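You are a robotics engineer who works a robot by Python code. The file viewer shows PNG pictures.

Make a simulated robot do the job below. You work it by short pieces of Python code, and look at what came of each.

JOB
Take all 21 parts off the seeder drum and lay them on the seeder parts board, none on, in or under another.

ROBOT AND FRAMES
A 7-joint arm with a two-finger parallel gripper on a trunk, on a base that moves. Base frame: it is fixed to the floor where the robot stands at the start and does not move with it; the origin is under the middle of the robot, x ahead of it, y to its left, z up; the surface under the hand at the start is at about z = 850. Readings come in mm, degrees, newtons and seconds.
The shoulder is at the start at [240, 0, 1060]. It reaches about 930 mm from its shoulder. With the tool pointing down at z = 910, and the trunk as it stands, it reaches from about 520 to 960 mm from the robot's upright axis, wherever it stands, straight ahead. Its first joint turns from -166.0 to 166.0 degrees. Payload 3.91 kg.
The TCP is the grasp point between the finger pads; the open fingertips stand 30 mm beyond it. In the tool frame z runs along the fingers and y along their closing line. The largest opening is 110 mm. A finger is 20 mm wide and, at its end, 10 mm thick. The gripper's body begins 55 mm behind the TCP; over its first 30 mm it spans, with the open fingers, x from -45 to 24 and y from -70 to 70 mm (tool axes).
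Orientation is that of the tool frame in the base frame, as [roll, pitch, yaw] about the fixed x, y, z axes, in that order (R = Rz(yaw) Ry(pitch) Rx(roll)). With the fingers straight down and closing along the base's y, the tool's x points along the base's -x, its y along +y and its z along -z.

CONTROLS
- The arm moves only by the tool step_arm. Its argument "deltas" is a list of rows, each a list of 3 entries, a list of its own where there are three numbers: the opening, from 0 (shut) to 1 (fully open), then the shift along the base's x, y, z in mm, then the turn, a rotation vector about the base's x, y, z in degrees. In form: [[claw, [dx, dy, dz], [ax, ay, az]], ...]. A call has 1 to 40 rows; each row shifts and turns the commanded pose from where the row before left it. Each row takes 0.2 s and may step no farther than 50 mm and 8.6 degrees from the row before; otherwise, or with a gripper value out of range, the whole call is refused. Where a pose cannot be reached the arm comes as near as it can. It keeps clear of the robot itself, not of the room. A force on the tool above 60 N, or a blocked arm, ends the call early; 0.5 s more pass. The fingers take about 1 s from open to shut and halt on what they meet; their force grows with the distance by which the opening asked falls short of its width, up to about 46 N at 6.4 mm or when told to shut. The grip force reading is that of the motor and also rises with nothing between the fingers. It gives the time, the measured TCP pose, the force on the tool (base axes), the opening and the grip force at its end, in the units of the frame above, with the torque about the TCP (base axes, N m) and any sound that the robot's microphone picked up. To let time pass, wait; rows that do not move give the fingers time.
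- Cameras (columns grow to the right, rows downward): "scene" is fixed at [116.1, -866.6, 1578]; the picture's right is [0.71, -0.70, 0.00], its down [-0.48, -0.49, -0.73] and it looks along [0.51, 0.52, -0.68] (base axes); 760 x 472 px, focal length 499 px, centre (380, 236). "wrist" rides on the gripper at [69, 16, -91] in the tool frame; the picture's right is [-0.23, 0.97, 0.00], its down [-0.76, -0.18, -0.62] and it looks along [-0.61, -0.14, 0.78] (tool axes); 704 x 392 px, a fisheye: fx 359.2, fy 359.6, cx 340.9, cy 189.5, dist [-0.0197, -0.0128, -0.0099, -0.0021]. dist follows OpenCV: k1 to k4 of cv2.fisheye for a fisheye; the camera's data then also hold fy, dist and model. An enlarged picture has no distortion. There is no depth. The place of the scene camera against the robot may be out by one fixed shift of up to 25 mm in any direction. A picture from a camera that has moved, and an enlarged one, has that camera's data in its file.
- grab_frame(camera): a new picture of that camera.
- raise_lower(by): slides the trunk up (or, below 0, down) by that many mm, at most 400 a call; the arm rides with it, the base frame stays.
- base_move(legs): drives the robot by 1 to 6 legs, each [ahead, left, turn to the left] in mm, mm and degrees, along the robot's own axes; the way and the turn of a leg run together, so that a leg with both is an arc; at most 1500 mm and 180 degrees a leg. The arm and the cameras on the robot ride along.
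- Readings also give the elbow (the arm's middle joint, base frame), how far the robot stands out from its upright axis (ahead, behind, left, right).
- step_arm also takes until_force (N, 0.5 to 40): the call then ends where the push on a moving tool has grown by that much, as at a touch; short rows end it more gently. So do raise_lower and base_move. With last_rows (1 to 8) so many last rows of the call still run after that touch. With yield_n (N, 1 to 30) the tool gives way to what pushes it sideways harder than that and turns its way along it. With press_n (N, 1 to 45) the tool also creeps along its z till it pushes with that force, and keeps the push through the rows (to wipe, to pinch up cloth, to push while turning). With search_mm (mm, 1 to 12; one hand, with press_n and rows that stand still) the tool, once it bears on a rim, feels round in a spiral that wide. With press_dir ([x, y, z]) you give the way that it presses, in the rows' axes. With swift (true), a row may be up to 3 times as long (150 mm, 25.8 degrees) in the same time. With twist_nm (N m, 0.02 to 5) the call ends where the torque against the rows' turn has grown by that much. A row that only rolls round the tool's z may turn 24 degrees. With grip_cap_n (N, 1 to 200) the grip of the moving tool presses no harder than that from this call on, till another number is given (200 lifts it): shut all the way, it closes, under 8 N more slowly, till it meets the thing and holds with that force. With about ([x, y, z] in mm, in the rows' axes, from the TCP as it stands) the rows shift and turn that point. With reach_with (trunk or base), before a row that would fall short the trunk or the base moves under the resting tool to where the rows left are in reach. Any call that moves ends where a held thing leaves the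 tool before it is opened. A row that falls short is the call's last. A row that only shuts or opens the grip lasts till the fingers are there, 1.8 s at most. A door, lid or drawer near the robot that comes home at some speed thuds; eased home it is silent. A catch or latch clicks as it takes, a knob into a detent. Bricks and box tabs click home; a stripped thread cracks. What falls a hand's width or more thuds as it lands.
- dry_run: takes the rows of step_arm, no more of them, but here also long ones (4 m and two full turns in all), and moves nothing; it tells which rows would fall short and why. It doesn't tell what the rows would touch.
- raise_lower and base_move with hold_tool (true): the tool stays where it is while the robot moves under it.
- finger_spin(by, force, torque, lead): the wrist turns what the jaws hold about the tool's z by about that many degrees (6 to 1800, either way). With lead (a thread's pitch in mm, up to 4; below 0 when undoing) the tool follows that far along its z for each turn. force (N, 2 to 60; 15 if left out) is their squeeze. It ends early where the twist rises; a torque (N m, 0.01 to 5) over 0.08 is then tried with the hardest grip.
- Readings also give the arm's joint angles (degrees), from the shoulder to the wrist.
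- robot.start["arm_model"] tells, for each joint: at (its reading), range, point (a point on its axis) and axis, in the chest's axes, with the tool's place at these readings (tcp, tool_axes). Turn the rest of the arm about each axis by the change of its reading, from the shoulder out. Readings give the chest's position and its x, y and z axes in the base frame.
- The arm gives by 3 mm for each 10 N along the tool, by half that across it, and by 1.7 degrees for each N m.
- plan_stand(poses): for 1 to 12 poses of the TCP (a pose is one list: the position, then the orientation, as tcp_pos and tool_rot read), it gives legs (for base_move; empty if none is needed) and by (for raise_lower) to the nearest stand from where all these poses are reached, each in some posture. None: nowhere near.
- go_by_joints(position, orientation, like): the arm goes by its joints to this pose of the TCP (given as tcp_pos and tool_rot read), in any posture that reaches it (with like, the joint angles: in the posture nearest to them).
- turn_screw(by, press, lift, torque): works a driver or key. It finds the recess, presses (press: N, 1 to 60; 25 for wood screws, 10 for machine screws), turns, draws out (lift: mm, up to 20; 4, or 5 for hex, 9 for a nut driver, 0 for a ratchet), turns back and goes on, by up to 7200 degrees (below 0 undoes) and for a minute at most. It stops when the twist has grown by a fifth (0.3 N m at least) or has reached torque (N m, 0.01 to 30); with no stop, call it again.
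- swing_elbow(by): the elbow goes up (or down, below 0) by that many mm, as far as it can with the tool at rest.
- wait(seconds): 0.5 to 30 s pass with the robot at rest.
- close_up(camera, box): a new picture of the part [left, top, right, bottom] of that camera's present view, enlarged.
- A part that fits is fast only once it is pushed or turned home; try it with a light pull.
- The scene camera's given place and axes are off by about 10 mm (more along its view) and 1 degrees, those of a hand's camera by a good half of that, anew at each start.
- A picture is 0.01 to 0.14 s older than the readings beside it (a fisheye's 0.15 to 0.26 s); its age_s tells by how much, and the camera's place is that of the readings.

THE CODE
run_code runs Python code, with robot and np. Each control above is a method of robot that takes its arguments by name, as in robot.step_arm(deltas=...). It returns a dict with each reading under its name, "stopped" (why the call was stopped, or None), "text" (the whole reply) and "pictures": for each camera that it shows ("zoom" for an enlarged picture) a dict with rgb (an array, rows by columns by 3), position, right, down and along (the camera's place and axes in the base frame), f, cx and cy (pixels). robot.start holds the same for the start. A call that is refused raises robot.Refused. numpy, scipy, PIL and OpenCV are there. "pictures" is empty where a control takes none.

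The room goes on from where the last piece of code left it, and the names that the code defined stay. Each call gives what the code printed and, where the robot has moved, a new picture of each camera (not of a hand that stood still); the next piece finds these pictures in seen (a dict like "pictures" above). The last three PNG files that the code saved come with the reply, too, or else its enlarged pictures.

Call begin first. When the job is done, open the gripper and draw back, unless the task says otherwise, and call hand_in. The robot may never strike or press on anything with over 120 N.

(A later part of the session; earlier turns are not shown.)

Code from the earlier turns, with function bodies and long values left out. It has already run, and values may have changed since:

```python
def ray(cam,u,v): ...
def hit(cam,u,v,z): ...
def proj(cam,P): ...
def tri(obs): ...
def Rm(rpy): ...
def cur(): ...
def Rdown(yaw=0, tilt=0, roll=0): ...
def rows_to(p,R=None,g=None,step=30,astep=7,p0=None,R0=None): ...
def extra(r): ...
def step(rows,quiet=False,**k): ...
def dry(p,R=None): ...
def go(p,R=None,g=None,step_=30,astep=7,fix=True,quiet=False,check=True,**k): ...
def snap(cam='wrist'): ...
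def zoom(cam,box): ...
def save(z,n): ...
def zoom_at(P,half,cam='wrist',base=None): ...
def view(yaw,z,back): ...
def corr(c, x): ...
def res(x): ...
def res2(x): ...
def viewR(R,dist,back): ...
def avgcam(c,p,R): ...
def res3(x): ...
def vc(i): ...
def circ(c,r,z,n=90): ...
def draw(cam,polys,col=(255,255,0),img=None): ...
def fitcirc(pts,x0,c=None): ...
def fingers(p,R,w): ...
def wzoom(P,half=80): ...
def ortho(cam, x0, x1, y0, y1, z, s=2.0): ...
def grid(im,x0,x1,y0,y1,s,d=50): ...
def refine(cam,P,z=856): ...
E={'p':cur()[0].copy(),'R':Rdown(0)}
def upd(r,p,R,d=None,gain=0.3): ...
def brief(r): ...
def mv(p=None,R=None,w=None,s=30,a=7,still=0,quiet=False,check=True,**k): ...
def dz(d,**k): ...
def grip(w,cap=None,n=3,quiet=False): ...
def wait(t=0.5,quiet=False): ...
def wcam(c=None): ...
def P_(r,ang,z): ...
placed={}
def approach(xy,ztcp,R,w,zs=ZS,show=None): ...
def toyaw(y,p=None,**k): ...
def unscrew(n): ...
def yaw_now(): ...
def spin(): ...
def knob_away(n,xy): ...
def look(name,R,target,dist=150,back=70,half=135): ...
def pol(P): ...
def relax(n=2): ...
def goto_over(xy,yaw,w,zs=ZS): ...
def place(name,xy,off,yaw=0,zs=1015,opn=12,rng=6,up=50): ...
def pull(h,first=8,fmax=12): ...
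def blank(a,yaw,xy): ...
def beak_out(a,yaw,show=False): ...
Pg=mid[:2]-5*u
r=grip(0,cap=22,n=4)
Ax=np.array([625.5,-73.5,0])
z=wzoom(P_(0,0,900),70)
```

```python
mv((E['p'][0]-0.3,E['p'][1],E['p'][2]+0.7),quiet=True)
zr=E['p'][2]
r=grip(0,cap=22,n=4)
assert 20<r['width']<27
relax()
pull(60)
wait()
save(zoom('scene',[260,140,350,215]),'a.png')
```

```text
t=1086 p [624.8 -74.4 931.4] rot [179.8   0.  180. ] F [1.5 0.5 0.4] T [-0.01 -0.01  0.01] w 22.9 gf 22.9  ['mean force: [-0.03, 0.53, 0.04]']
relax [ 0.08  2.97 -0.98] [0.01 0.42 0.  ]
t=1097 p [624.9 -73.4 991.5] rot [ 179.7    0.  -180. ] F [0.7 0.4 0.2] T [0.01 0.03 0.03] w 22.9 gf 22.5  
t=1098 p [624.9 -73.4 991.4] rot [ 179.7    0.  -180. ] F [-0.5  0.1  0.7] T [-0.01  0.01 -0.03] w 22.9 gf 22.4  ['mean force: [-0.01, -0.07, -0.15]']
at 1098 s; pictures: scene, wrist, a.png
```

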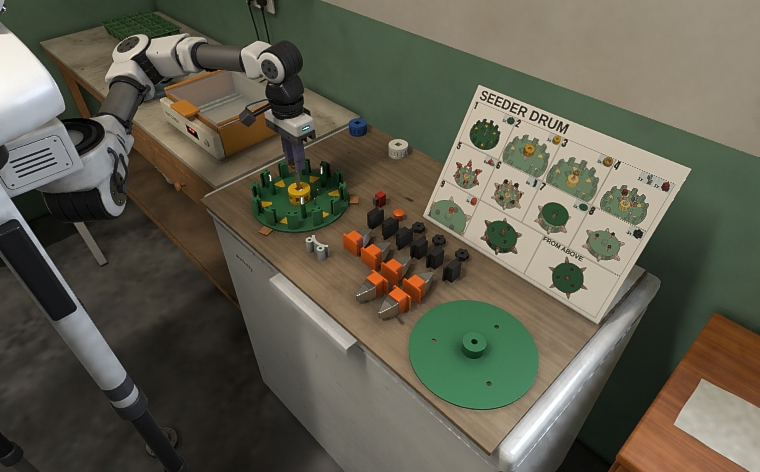

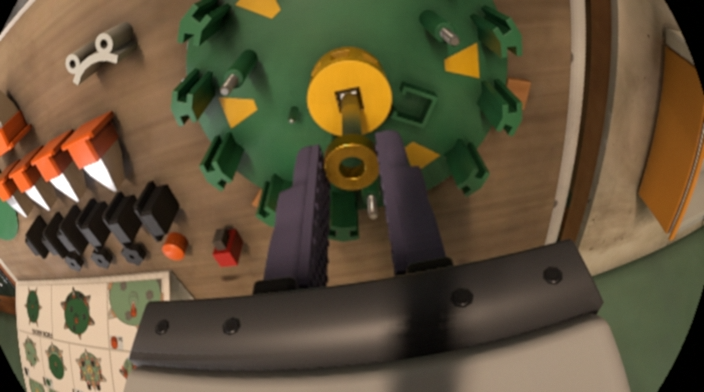

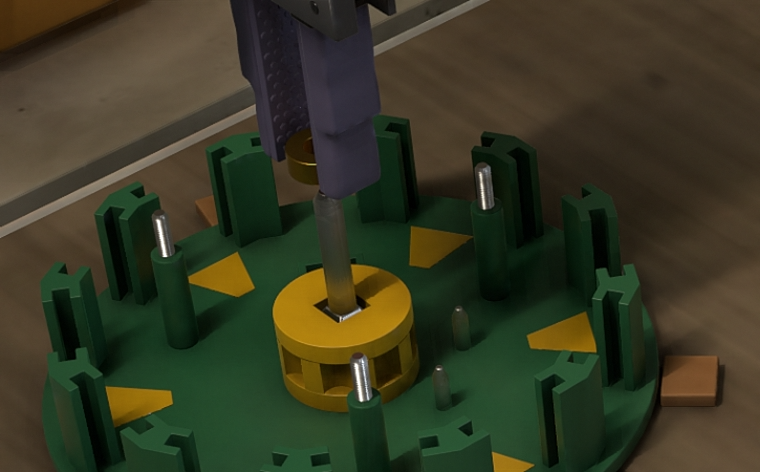

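```python
place('ring',(502,-280),31.5,0)
save(wzoom((502,-280,866),80),'b.png')
goto_over(Ax,0,66,zs=1015)
approach(Ax,908,Rdown(0),66,zs=1015)
r=grip(0,cap=28,n=4)
assert 44<r['width']<53
relax()
pull(88)
wait()
save(zoom('scene',[250,130,360,235]),'a.png')
```

```text
t=1106 p [ 500.9 -279.2  892.8] rot [-179.7    0.2 -180. ] F [-0.6  0.   0.4] T [0.01 0.01 0.02] w 22.9 gf 22.6 STOP: stopped in row 10: the force on the tool changed by as much as was asked; the commanded po 
touch at 892.8 expected 893.5
t=1108 p [ 500.9 -279.2  892.9] rot [-179.7    0.2 -179.9] F [-0.1  0.5  0. ] T [ 0.02  0.01 -0.03] w 34.9 gf 0.5  ['mean force: [0.06, 0.04, 0.22]']
t=1119 p [625.7 -73.7 918. ] rot [ 179.8    0.1 -180. ] F [-0.3  0.6  0.3] T [ 0.03  0.03 -0.01] w 66.0 gf 0.0 STOP: stopped in row 8: the force on the tool changed by as much as was asked; the commanded pos 
Traceback (most recent call last):
  File "code54", line 5, in <module>
    approach(Ax,908,Rdown(0),66,zs=1015)
    ~~~~~~~~^^^^^^^^^^^^^^^^^^^^^^^^^^^^
  File "code21", line 8, in approach
    if r['stopped']: raise RuntimeError('touch on the way down')
                     ^^^^^^^^^^^^^^^^^^^^^^^^^^^^^^^^^^^^^^^^^^^
RuntimeError: touch on the way down
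at 1119 s; pictures: scene, wrist, b.png
```

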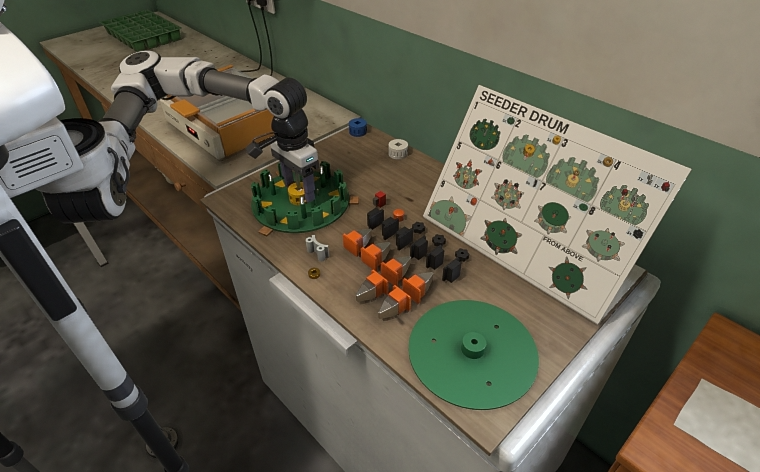

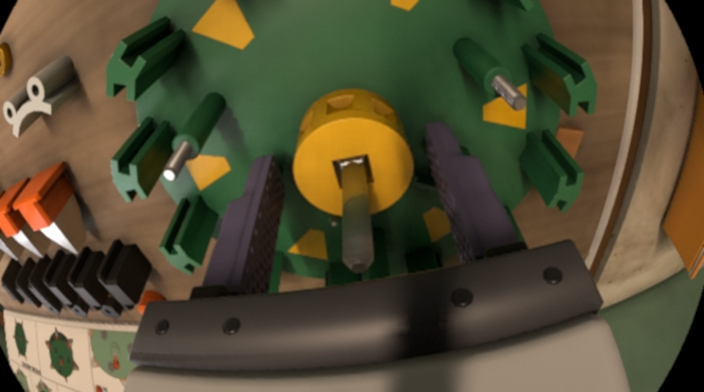

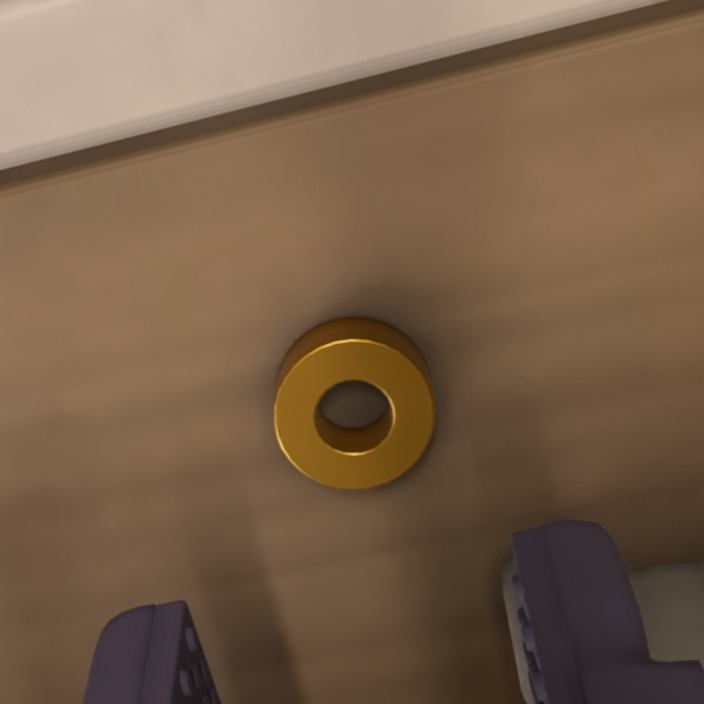

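```python
mv((Ax[0],Ax[1],975),s=8)
toyaw(98,p=(Ax[0],Ax[1],975)); 
mv((Ax[0],Ax[1],950),s=5,until_force=4)
r=mv((Ax[0],Ax[1],909),s=3,until_force=4)
assert not r['stopped']
r=grip(0,cap=28,n=4)
assert 44<r['width']<53
relax()
pull(88)
wait()
save(zoom('scene',[250,130,360,235]),'a.png')
```

```text
t=1121 p [625.3 -74.3 975.2] rot [-179.8   -0.2 -180. ] F [ 0.1 -0.1  0.1] T [0.04 0.   0.03] w 66.0 gf 0.0  
t=1125 p [624.3 -73.6 949.7] rot [179.9  -0.1 -82.3] F [-0.1  0.  -0.2] T [ 0.01 -0.01  0.03] w 66.0 gf 0.1  
t=1128 p [624.3 -73.  909.3] rot [179.9  -0.1 -82.3] F [-0.4  0.8  1.2] T [-0.02 -0.02  0.  ] w 66.0 gf 0.1  
t=1130 p [624.4 -73.  909.4] rot [179.9  -0.1 -82.3] F [ 0.5 -0.3 -0.3] T [-0.03  0.04  0.05] w 48.3 gf 27.3  ['mean force: [0.26, 0.23, 0.09]']
relax [-1.1   2.12 -1.59] [-0.15  0.3   0.  ]
t=1145 p [625.4 -72.6 998.6] rot [-180.    -0.1  -82.3] F [ 0.3  0.  -0.4] T [ 0.04  0.   -0.01] w 48.3 gf 27.1  
t=1146 p [625.4 -72.5 998.4] rot [179.9  -0.1 -82.3] F [ 0.   0.1 -0.2] T [-0.01  0.    0.03] w 48.3 gf 26.9  ['mean force: [0.08, 0.11, -0.41]']
at 1146 s; pictures: scene, wrist, a.png
```

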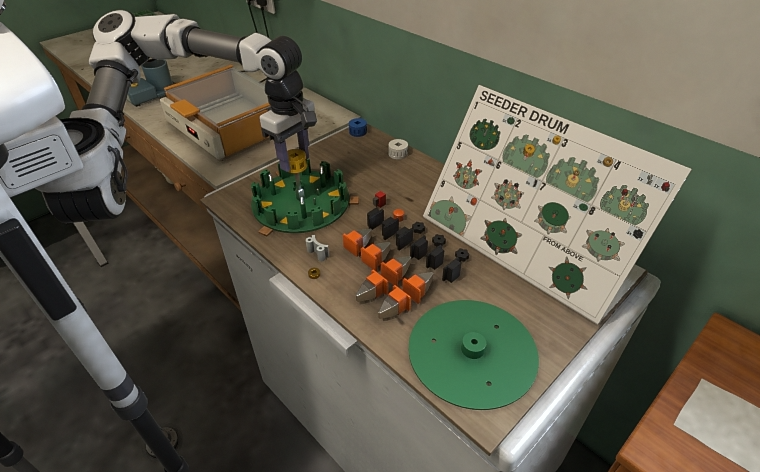

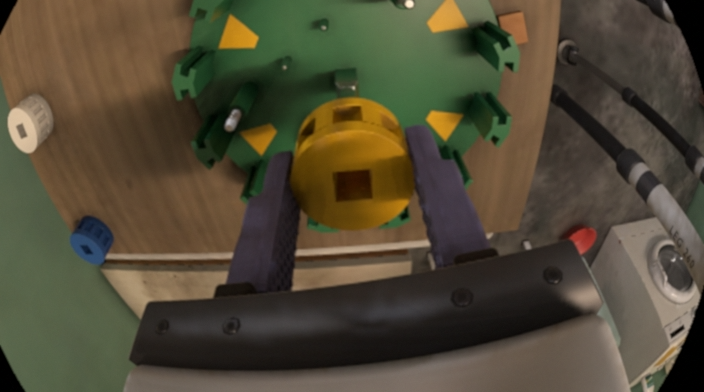

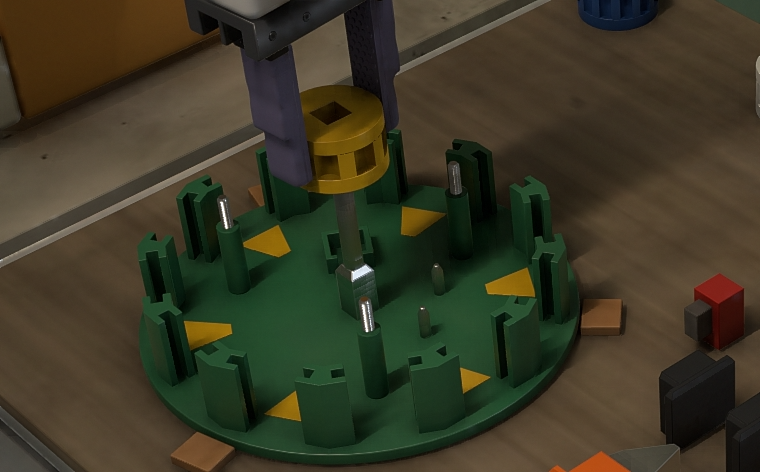

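```python
place('roller',(544,-321),38.5,0,zs=1025)
mv((544,-321,1030),quiet=True)
mv((620,-340,1120),Rdown(0,22),w=110)
wait(quiet=True)
c=wcam(); z=wcam(zoom('wrist',[120,0,600,290])); save(z,'a.png')
print(len(placed),placed.keys())
```

```text
t=1156 p [ 541.7 -322.1  900.6] rot [-179.8   -0.2 -179.9] F [-0.5 -0.3  1.2] T [ 0.01  0.   -0.04] w 48.3 gf 27.2 STOP: stopped in row 11: the force on the tool changed by as much as was asked; the commanded po 
touch at 900.7 expected 900.5
t=1157 p [ 542.  -322.4  900.6] rot [ 180.     0.  -179.8] F [ 0.7  0.3 -0.5] T [ 0.01  0.01 -0.04] w 60.3 gf 0.1  ['mean force: [0.0, -0.12, 0.19]']
t=1162 p [ 623.3 -340.3 1120.3] rot [-179.8  -22.1  179.9] F [-0.2  0.1  0. ] T [-0.01  0.02  0.  ] w 109.4 gf 0.1  
21 dict_keys(['cap', 'k2', 'k1', 'k3', 'cover', 'blank300', 'blank0', 'blank240', 'blank180', 'blank120', 'blank60', 'beak-30', 'beak270', 'beak30', 'beak90', 'beak210', 'beak150', 'brush', 'guide', 'ring', 'roller'])
at 1162 s; pictures: scene, wrist, a.png
```

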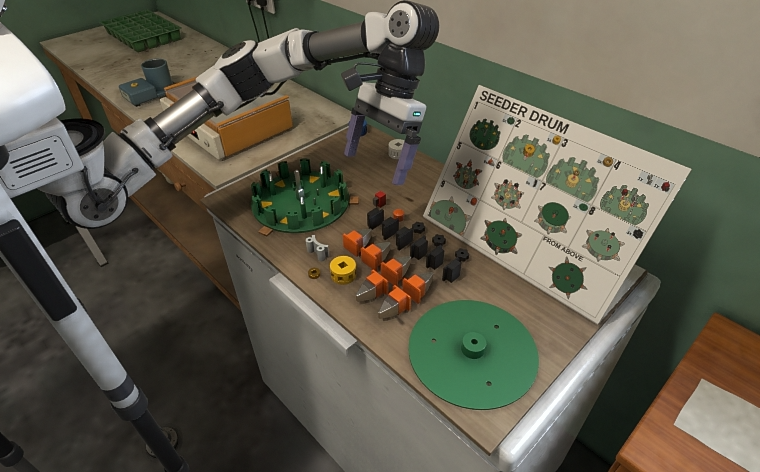

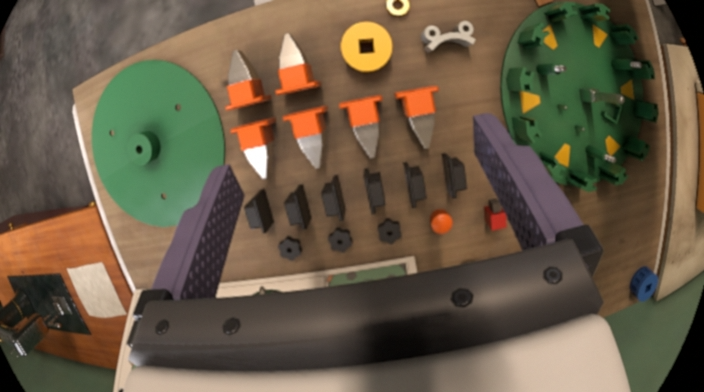

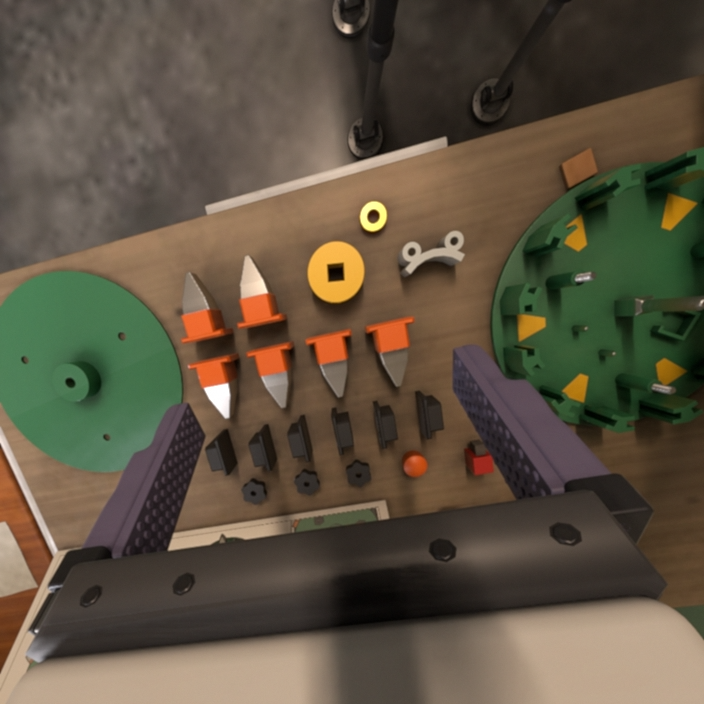

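```python
mv((540,-170,1150),Rdown(0),w=110)
wait(3)
save(zoom('scene',[225,110,620,420]),'a.png')
save(zoom('scene',[300,180,480,325]),'b.png')
```

```text
t=1164 p [ 539.3 -170.2 1148.9] rot [-179.8    0.1 -179.9] F [-0.5  0.2 -0.2] T [0.   0.04 0.02] w 109.4 gf 0.0  
t=1167 p [ 539.6 -170.5 1149.7] rot [-179.9    0.  -179.9] F [ 0.6  0.4 -0.9] T [-0.04 -0.01 -0.01] w 109.4 gf 0.1  ['mean force: [0.0, -0.06, 0.11]']
at 1167 s; pictures: scene, wrist, a.png, b.png
```

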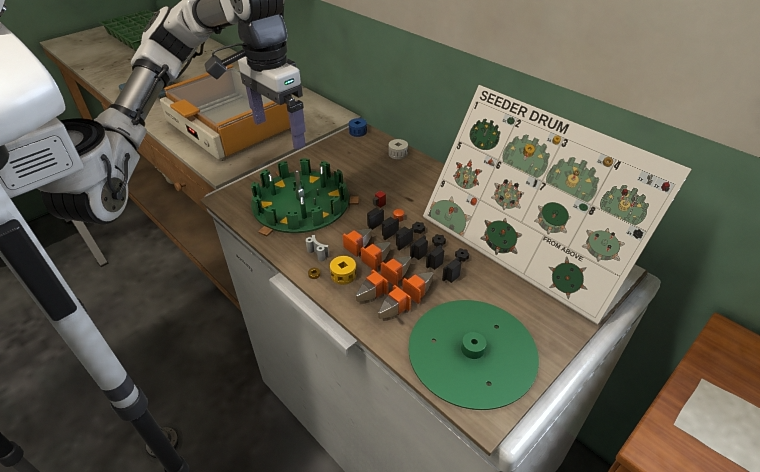

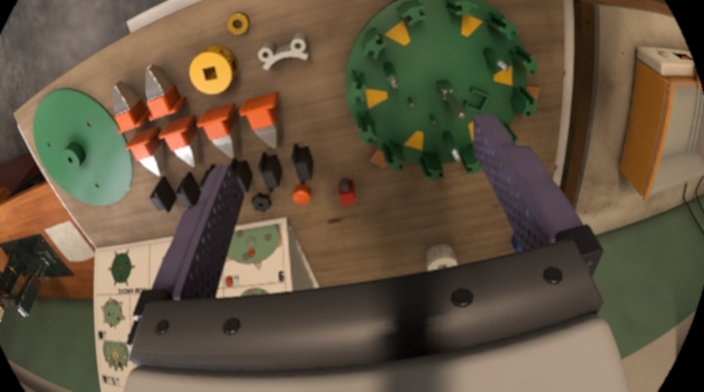

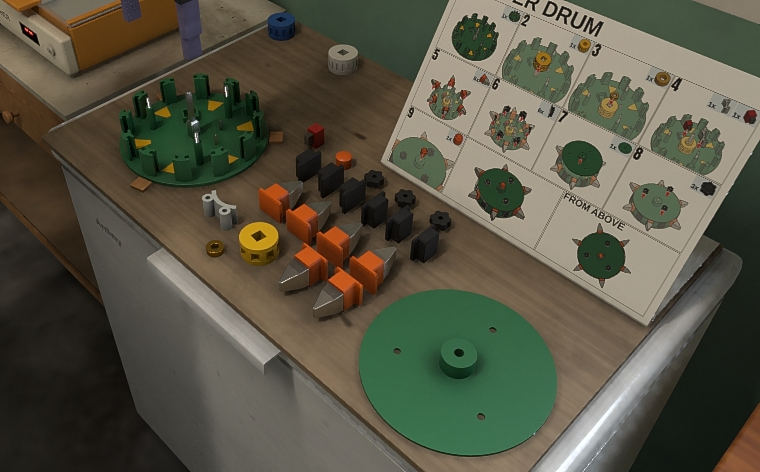

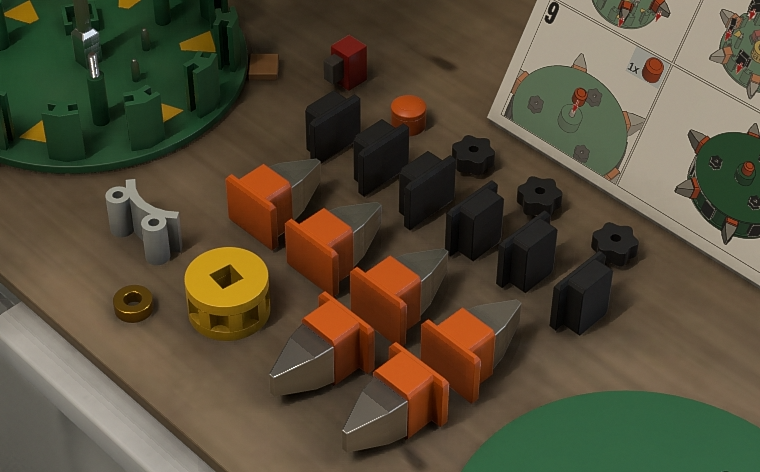

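Request:
hand_in()

```text
Handed in.
```

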